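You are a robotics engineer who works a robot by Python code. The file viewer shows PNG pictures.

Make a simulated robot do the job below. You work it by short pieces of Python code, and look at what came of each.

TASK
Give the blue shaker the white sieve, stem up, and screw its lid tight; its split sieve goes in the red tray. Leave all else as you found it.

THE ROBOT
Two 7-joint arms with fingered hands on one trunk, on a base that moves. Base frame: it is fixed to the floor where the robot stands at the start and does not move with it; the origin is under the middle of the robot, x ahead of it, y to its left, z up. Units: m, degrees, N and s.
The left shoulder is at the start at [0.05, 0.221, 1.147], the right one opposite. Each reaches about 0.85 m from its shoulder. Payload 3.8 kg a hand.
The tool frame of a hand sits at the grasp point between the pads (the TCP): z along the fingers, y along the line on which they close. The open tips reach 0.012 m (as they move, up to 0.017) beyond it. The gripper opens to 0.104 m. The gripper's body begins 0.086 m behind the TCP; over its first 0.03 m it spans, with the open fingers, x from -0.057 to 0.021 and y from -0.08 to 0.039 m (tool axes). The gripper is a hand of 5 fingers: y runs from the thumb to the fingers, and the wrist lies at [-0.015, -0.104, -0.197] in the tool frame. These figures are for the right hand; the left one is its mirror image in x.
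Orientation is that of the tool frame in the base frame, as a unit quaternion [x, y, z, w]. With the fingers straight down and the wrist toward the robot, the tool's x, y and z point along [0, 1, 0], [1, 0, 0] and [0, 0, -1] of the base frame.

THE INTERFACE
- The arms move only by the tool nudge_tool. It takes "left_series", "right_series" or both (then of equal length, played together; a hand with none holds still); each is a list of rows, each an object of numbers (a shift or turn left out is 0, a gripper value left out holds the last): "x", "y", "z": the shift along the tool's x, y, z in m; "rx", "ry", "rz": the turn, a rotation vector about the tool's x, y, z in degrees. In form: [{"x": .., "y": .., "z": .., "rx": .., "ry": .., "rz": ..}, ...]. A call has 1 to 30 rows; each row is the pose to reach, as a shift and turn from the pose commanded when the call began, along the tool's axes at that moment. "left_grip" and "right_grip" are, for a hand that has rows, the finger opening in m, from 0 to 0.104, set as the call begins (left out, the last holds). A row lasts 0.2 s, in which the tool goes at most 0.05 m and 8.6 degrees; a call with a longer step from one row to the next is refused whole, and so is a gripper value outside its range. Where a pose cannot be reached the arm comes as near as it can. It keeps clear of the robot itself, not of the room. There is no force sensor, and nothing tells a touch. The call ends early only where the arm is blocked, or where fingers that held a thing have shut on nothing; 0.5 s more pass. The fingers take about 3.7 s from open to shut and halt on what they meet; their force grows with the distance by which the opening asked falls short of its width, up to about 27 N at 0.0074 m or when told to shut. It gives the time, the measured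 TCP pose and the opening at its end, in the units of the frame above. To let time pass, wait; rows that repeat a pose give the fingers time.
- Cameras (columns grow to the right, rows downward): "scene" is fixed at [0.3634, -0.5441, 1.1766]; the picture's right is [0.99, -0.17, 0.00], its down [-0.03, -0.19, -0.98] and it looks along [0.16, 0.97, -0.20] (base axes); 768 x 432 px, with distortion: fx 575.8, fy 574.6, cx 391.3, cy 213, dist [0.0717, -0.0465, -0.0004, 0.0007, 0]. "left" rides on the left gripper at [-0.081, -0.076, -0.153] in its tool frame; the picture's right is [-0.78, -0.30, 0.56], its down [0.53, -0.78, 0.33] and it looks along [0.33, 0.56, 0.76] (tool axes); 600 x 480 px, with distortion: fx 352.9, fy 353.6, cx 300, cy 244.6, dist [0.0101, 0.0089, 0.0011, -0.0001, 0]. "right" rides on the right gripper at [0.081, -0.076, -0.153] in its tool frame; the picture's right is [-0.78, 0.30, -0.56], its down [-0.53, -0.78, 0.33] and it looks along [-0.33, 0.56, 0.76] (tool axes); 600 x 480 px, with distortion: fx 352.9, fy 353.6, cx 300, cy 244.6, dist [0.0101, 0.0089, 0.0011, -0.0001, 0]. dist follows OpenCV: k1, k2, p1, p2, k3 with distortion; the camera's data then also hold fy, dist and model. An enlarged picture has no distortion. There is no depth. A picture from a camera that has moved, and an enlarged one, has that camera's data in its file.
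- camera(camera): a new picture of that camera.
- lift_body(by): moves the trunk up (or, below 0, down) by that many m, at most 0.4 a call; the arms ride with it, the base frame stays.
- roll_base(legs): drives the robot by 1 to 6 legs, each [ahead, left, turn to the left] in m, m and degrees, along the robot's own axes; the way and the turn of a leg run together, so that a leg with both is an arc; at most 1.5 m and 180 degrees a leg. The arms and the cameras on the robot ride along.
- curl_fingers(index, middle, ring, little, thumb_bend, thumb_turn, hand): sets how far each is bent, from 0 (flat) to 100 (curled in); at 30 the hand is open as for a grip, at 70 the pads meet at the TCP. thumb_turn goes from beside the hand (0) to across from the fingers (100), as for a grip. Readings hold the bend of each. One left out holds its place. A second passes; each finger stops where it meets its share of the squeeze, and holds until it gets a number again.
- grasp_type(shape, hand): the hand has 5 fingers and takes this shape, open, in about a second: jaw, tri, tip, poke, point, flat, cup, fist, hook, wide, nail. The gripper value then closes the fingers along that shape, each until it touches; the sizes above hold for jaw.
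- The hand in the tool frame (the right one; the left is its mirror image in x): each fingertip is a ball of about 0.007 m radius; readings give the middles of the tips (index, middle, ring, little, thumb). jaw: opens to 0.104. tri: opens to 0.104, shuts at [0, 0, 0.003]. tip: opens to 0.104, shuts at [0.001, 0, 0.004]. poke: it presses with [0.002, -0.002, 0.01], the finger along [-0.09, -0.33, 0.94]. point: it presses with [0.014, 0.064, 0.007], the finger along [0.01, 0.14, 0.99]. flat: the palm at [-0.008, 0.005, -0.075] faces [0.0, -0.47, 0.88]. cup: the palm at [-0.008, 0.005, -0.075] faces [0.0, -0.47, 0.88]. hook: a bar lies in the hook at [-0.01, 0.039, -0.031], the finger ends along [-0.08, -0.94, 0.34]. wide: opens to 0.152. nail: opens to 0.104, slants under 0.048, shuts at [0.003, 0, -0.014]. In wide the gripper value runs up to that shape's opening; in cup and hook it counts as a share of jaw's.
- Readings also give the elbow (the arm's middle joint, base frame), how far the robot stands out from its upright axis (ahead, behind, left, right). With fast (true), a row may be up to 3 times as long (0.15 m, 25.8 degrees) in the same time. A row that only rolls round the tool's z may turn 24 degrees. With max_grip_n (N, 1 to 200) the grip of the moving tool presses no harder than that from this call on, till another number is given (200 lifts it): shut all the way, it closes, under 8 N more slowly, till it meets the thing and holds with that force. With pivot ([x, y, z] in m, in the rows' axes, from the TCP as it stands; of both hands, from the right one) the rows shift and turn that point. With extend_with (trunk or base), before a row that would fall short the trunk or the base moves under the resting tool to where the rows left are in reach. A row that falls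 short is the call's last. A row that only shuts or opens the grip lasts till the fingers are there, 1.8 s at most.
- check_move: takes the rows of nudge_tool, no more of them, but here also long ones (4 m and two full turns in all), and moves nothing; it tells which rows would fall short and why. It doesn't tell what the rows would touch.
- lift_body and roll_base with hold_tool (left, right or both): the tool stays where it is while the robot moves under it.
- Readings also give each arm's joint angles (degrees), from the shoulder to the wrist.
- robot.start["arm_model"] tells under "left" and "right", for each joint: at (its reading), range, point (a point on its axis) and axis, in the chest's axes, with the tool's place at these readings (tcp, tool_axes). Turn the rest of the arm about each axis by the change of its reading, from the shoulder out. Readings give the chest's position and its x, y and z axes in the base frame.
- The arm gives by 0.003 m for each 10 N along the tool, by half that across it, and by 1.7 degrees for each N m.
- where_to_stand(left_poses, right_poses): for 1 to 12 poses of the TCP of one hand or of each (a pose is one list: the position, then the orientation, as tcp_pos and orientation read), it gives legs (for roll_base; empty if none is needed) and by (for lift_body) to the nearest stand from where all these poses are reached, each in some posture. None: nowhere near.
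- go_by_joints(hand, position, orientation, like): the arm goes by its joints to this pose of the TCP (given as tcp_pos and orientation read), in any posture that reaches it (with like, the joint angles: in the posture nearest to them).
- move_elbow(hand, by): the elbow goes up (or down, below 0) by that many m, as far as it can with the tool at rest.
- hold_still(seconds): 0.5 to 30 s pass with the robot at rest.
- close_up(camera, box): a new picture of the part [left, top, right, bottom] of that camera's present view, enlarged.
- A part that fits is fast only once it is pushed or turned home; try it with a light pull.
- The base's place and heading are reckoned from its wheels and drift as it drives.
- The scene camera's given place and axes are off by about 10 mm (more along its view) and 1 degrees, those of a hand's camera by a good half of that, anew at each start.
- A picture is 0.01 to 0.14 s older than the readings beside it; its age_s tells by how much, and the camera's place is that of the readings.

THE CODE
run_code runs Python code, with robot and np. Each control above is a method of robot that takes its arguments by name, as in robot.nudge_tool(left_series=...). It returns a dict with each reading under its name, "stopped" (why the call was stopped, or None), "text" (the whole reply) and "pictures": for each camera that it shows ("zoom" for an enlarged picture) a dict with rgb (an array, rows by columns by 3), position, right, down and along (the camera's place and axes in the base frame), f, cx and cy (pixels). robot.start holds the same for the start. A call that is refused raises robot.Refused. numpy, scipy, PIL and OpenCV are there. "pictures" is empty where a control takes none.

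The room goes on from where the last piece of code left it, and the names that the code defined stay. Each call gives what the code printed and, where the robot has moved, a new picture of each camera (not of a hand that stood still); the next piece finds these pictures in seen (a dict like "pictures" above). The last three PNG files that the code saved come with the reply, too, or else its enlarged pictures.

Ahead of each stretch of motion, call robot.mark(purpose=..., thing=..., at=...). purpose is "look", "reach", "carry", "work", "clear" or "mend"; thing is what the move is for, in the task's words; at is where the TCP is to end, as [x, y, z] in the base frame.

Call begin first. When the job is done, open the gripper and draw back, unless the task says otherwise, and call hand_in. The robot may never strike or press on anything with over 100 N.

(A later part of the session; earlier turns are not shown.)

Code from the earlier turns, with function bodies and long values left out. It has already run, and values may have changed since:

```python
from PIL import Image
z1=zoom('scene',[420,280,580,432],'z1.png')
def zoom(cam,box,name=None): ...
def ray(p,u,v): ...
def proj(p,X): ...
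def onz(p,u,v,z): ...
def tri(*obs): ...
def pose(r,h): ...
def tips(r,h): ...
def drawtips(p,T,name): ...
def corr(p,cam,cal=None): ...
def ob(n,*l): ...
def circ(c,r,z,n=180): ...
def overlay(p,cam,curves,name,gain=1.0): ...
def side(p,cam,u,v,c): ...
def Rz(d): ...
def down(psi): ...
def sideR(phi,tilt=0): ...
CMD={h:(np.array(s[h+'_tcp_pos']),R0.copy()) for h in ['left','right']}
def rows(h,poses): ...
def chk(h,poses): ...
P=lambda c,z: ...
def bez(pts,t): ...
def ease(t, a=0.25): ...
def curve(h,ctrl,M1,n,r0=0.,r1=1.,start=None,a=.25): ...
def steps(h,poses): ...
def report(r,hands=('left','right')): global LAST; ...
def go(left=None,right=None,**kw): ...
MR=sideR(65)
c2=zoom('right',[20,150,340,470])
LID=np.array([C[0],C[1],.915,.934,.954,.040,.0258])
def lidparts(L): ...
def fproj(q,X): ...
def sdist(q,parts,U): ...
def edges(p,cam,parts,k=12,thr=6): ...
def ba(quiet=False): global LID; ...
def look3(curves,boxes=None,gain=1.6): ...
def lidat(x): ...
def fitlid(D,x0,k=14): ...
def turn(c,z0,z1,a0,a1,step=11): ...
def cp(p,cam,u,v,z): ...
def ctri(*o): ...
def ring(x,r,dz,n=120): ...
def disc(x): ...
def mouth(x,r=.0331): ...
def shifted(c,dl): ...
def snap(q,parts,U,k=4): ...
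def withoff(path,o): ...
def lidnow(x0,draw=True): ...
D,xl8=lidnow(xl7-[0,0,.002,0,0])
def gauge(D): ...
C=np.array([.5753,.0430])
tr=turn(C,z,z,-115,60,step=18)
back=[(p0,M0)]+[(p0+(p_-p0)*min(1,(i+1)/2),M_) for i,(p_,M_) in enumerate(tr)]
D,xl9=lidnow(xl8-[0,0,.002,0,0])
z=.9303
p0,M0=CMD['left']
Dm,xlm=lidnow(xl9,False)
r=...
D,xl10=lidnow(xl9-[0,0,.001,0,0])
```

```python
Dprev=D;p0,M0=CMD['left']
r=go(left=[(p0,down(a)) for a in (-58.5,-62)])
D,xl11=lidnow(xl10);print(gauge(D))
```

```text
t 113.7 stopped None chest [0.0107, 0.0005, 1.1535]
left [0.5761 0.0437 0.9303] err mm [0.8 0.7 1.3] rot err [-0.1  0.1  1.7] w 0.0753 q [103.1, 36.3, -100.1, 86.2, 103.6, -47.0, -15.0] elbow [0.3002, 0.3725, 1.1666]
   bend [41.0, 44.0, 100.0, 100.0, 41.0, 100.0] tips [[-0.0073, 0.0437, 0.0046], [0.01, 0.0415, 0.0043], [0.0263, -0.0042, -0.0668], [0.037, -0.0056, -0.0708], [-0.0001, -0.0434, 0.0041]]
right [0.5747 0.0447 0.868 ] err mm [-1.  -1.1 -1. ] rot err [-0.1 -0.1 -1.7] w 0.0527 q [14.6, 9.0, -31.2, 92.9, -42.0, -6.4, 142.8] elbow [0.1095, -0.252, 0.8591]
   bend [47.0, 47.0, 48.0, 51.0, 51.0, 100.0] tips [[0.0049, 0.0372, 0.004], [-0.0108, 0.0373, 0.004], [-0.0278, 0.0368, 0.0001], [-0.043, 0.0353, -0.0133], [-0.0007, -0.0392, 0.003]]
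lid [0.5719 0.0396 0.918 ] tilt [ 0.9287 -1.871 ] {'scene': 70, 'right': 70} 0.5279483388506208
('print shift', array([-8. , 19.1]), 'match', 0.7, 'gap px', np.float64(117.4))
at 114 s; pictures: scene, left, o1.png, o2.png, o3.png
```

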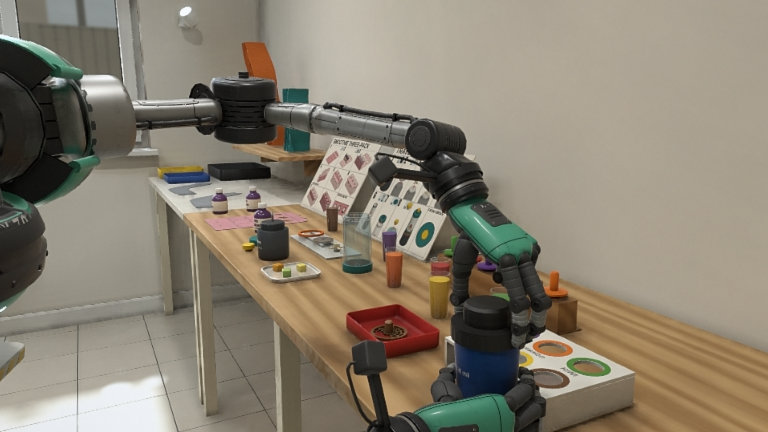

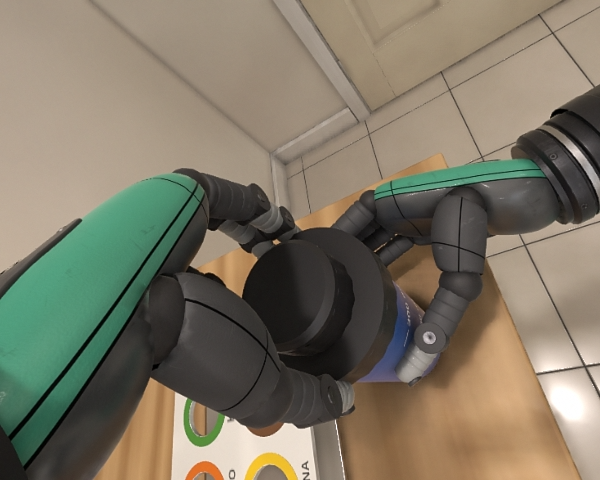

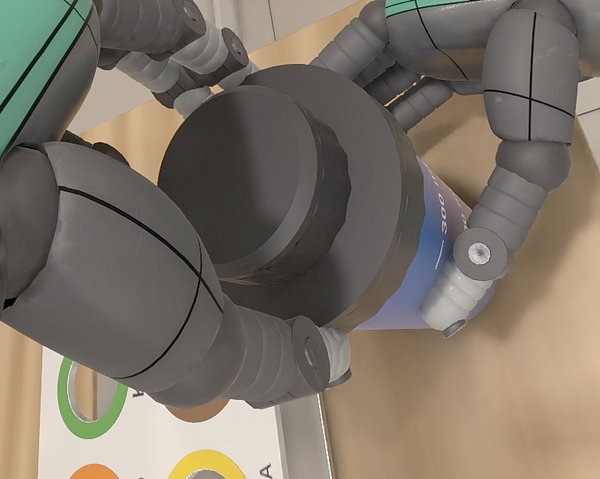

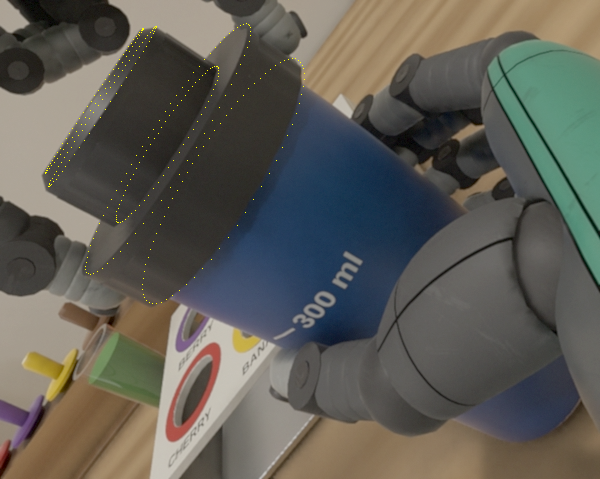

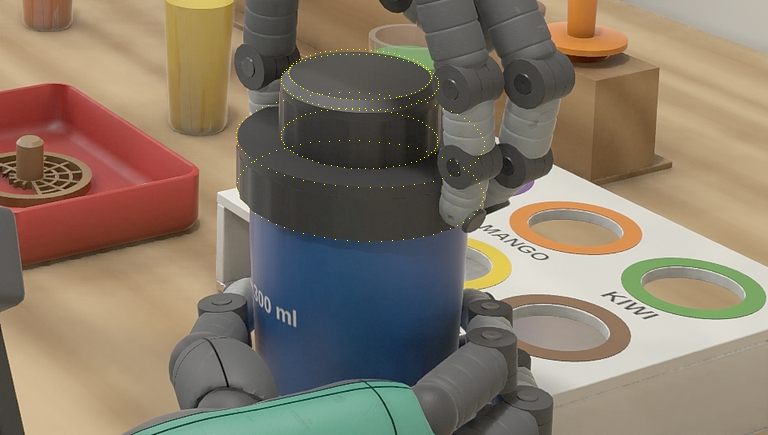

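```python
p0,M0=CMD['left']
robot.mark(purpose='clear',thing='lid of the blue shaker',at=P(C,.985).tolist())
r=go(left=[(p0,M0)]+[(p0+[0,0,dz],M0) for dz in (.008,.028,.056)],left_grip=.104)
pR,_=CMD['right'];endR=pR-.13*MR[:,2]+[0,0,.03];endL=np.array([.50,.16,1.07])
robot.mark(purpose='clear',thing='blue shaker',at=endR.tolist())
r=go(right=[CMD['right']]*2,right_grip=.104)
if r['right_width']>.09:
    pR_=curve('right',[pR-.09*MR[:,2],endR],MR,9);pL_=curve('left',[P(C,1.05),endL],down(-40),9)
    print(robot.check_move(left_series=rows('left',pL_),right_series=rows('right',pR_))['text'])
    r=go(left=pL_,right=pR_)
k1=zoom('scene',[420,280,580,432],'k1.png');k2=zoom('scene',[240,200,640,432],'k2.png')
Image.fromarray(np.clip(np.abs(k1['rgb'].astype(int)-z1['rgb'].astype(int))*4,0,255).astype(np.uint8)).save('k3.png')
x0=[LID[0],LID[1],LID[2],0,0]
fitlid(dict(scene=k1,right=zoom('right',[20,150,340,470])),x0);fitlid(dict(scene=z1,right=c2),x0)
```

```text
t 117.1 stopped None chest [0.0114, 0.0007, 1.1511]
left [0.5745 0.0447 0.9844] err mm [-0.8  1.7 -0.6] rot err [0. 0. 0.] w 0.0974 q [108.1, 36.2, -97.9, 85.5, 108.2, -52.8, -16.8] elbow [0.3006, 0.3689, 1.1867]
   bend [30.0, 30.0, 95.0, 96.0, 35.0, 97.0] tips [[-0.0084, 0.0593, 0.0035], [0.0093, 0.0584, 0.0034], [0.0248, -0.0067, -0.056], [0.0374, -0.0082, -0.062], [-0.0002, -0.0596, 0.0008]]
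right [0.5744 0.0444 0.8681] err mm [-1.3 -1.4 -0.9] rot err [ 0.   0.1 -0.1] w 0.054 q [16.1, 11.2, -32.7, 92.7, -40.2, -5.7, 143.8] elbow [0.1173, -0.2633, 0.8643]
   bend [46.0, 47.0, 47.0, 50.0, 53.0, 100.0] tips [[0.0058, 0.0375, 0.0044], [-0.0107, 0.0367, 0.0042], [-0.028, 0.0372, 0.0002], [-0.043, 0.0353, -0.0133], [-0.0006, -0.0383, 0.0023]]
t 119.7 stopped None chest [0.0114, 0.0006, 1.1511]
left [0.5745 0.0443 0.9845] err mm [-0.8  1.3 -0.5] rot err [0. 0. 0.] w 0.0974 q [108.1, 36.1, -97.9, 85.5, 108.3, -52.9, -16.8] elbow [0.3006, 0.3689, 1.1867]
   bend [30.0, 30.0, 95.0, 96.0, 35.0, 97.0] tips [[-0.0084, 0.0593, 0.0035], [0.0093, 0.0584, 0.0034], [0.0248, -0.0067, -0.056], [0.0374, -0.0082, -0.062], [-0.0002, -0.0596, 0.0008]]
right [0.5744 0.0444 0.8682] err mm [-1.3 -1.4 -0.8] rot err [ 0.   0.1 -0.1] w 0.0996 q [16.2, 11.2, -32.8, 92.7, -40.1, -5.8, 143.8] elbow [0.1173, -0.2633, 0.8643]
   bend [31.0, 30.0, 30.0, 33.0, 12.0, 97.0] tips [[0.006, 0.0578, 0.0029], [-0.0108, 0.0599, 0.0038], [-0.028, 0.0605, 0.0011], [-0.0422, 0.0536, -0.0178], [0.0001, -0.0598, 0.0006]]
every row is in reach
left fingertips at the last pose, as now bent (base frame): [[0.539, 0.116, 1.068], [0.55, 0.129, 1.067], [0.51, 0.184, 1.127], [0.517, 0.194, 1.133], [0.454, 0.198, 1.07]]
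right fingertips at the last pose, as now bent (base frame): [[0.574, -0.095, 0.905], [0.575, -0.095, 0.888], [0.575, -0.098, 0.871], [0.561, -0.113, 0.857], [0.466, -0.047, 0.899]]
t 122.2 stopped None chest [0.0106, -0.0006, 1.1522]
left [0.5001 0.1605 1.0719] err mm [0.1 0.5 1.9] rot err [-0.1  0.2  0.2] w 0.0974 q [124.7, 62.3, -100.1, 111.5, 100.2, -61.7, 10.6] elbow [0.1975, 0.4646, 1.212]
   bend [30.0, 30.0, 95.0, 96.0, 35.0, 97.0] tips [[-0.0084, 0.0593, 0.0035], [0.0093, 0.0584, 0.0034], [0.0248, -0.0067, -0.056], [0.0374, -0.0082, -0.062], [-0.0002, -0.0596, 0.0008]]
right [ 0.5191 -0.0726  0.8979] err mm [-1.6 -0.6 -1.1] rot err [ 0.   0.1 -0.1] w 0.0996 q [3.2, 33.2, -24.4, 112.9, -29.7, -4.9, 147.2] elbow [0.0532, -0.3709, 0.8965]
   bend [31.0, 30.0, 30.0, 32.0, 12.0, 97.0] tips [[0.006, 0.0578, 0.0029], [-0.0108, 0.0599, 0.0038], [-0.028, 0.0605, 0.0011], [-0.0423, 0.0554, -0.0178], [0.0001, -0.0598, 0.0006]]
lid [0.5747 0.0451 0.915 ] tilt [ 0.4877 -0.3903] {'scene': 96, 'right': 45} 0.21653608086121304
lid [0.575  0.043  0.9166] tilt [-0.039  -0.0341] {'scene': 97, 'right': 63} 0.15485884866821564
at 124 s; pictures: scene, right, left, k1.png, k2.png, k3.png
```

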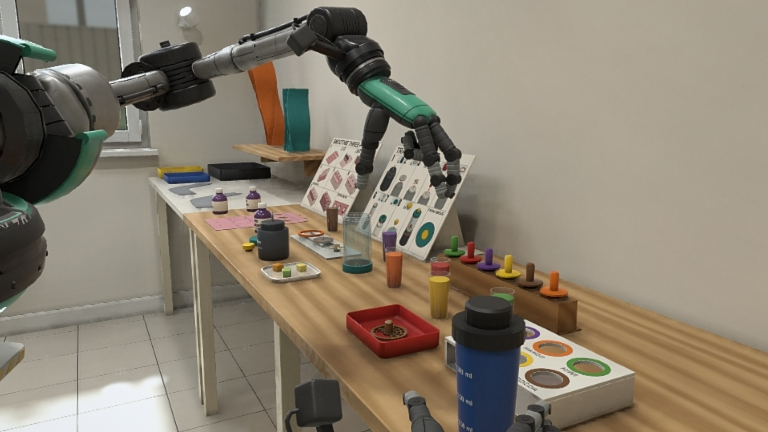

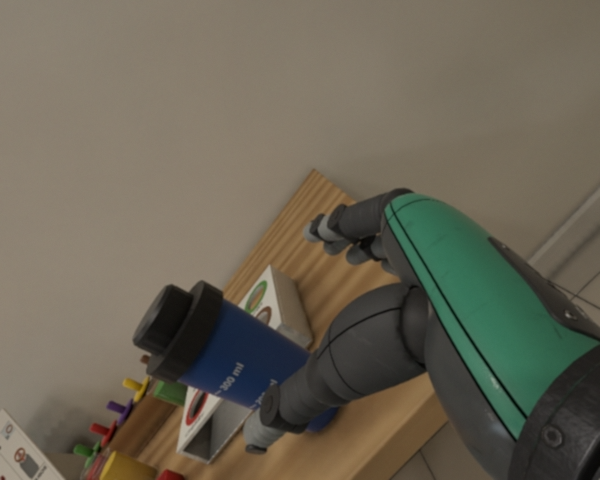

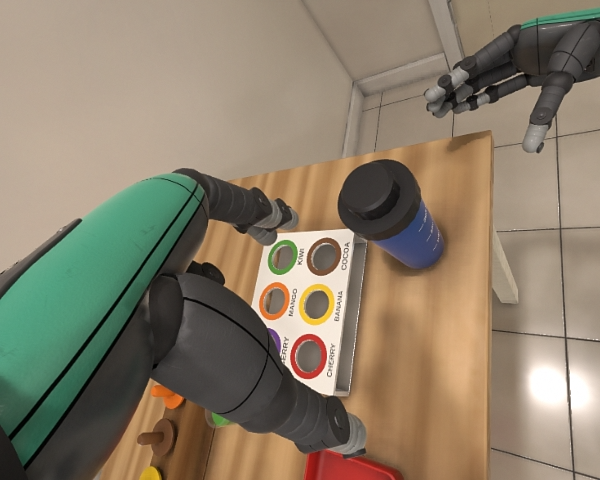

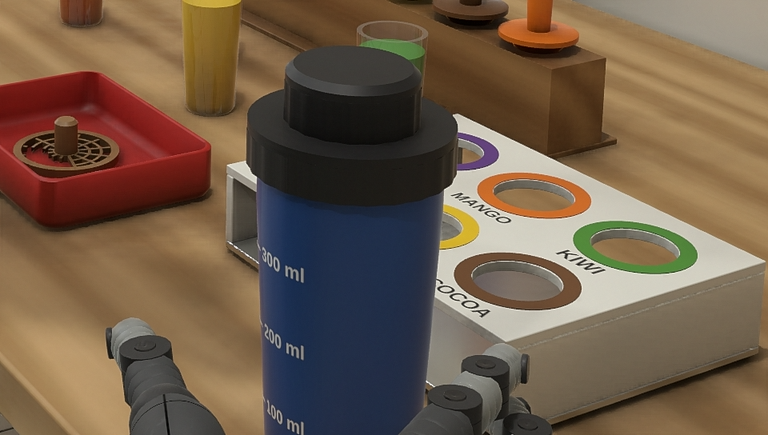

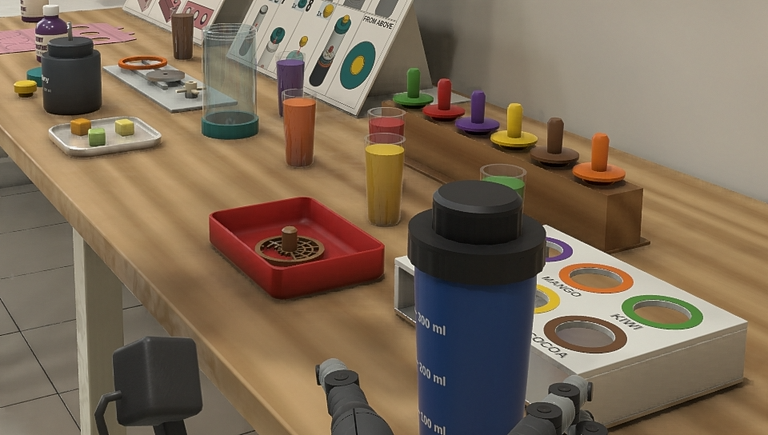

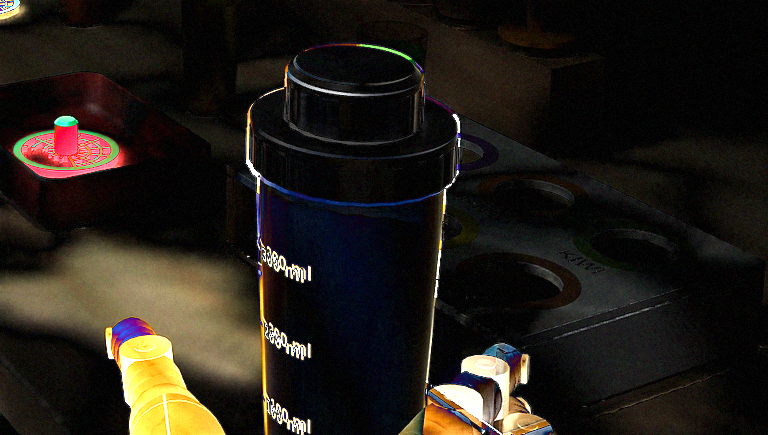

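Request:
hand_in()

```text
Handed in.
```

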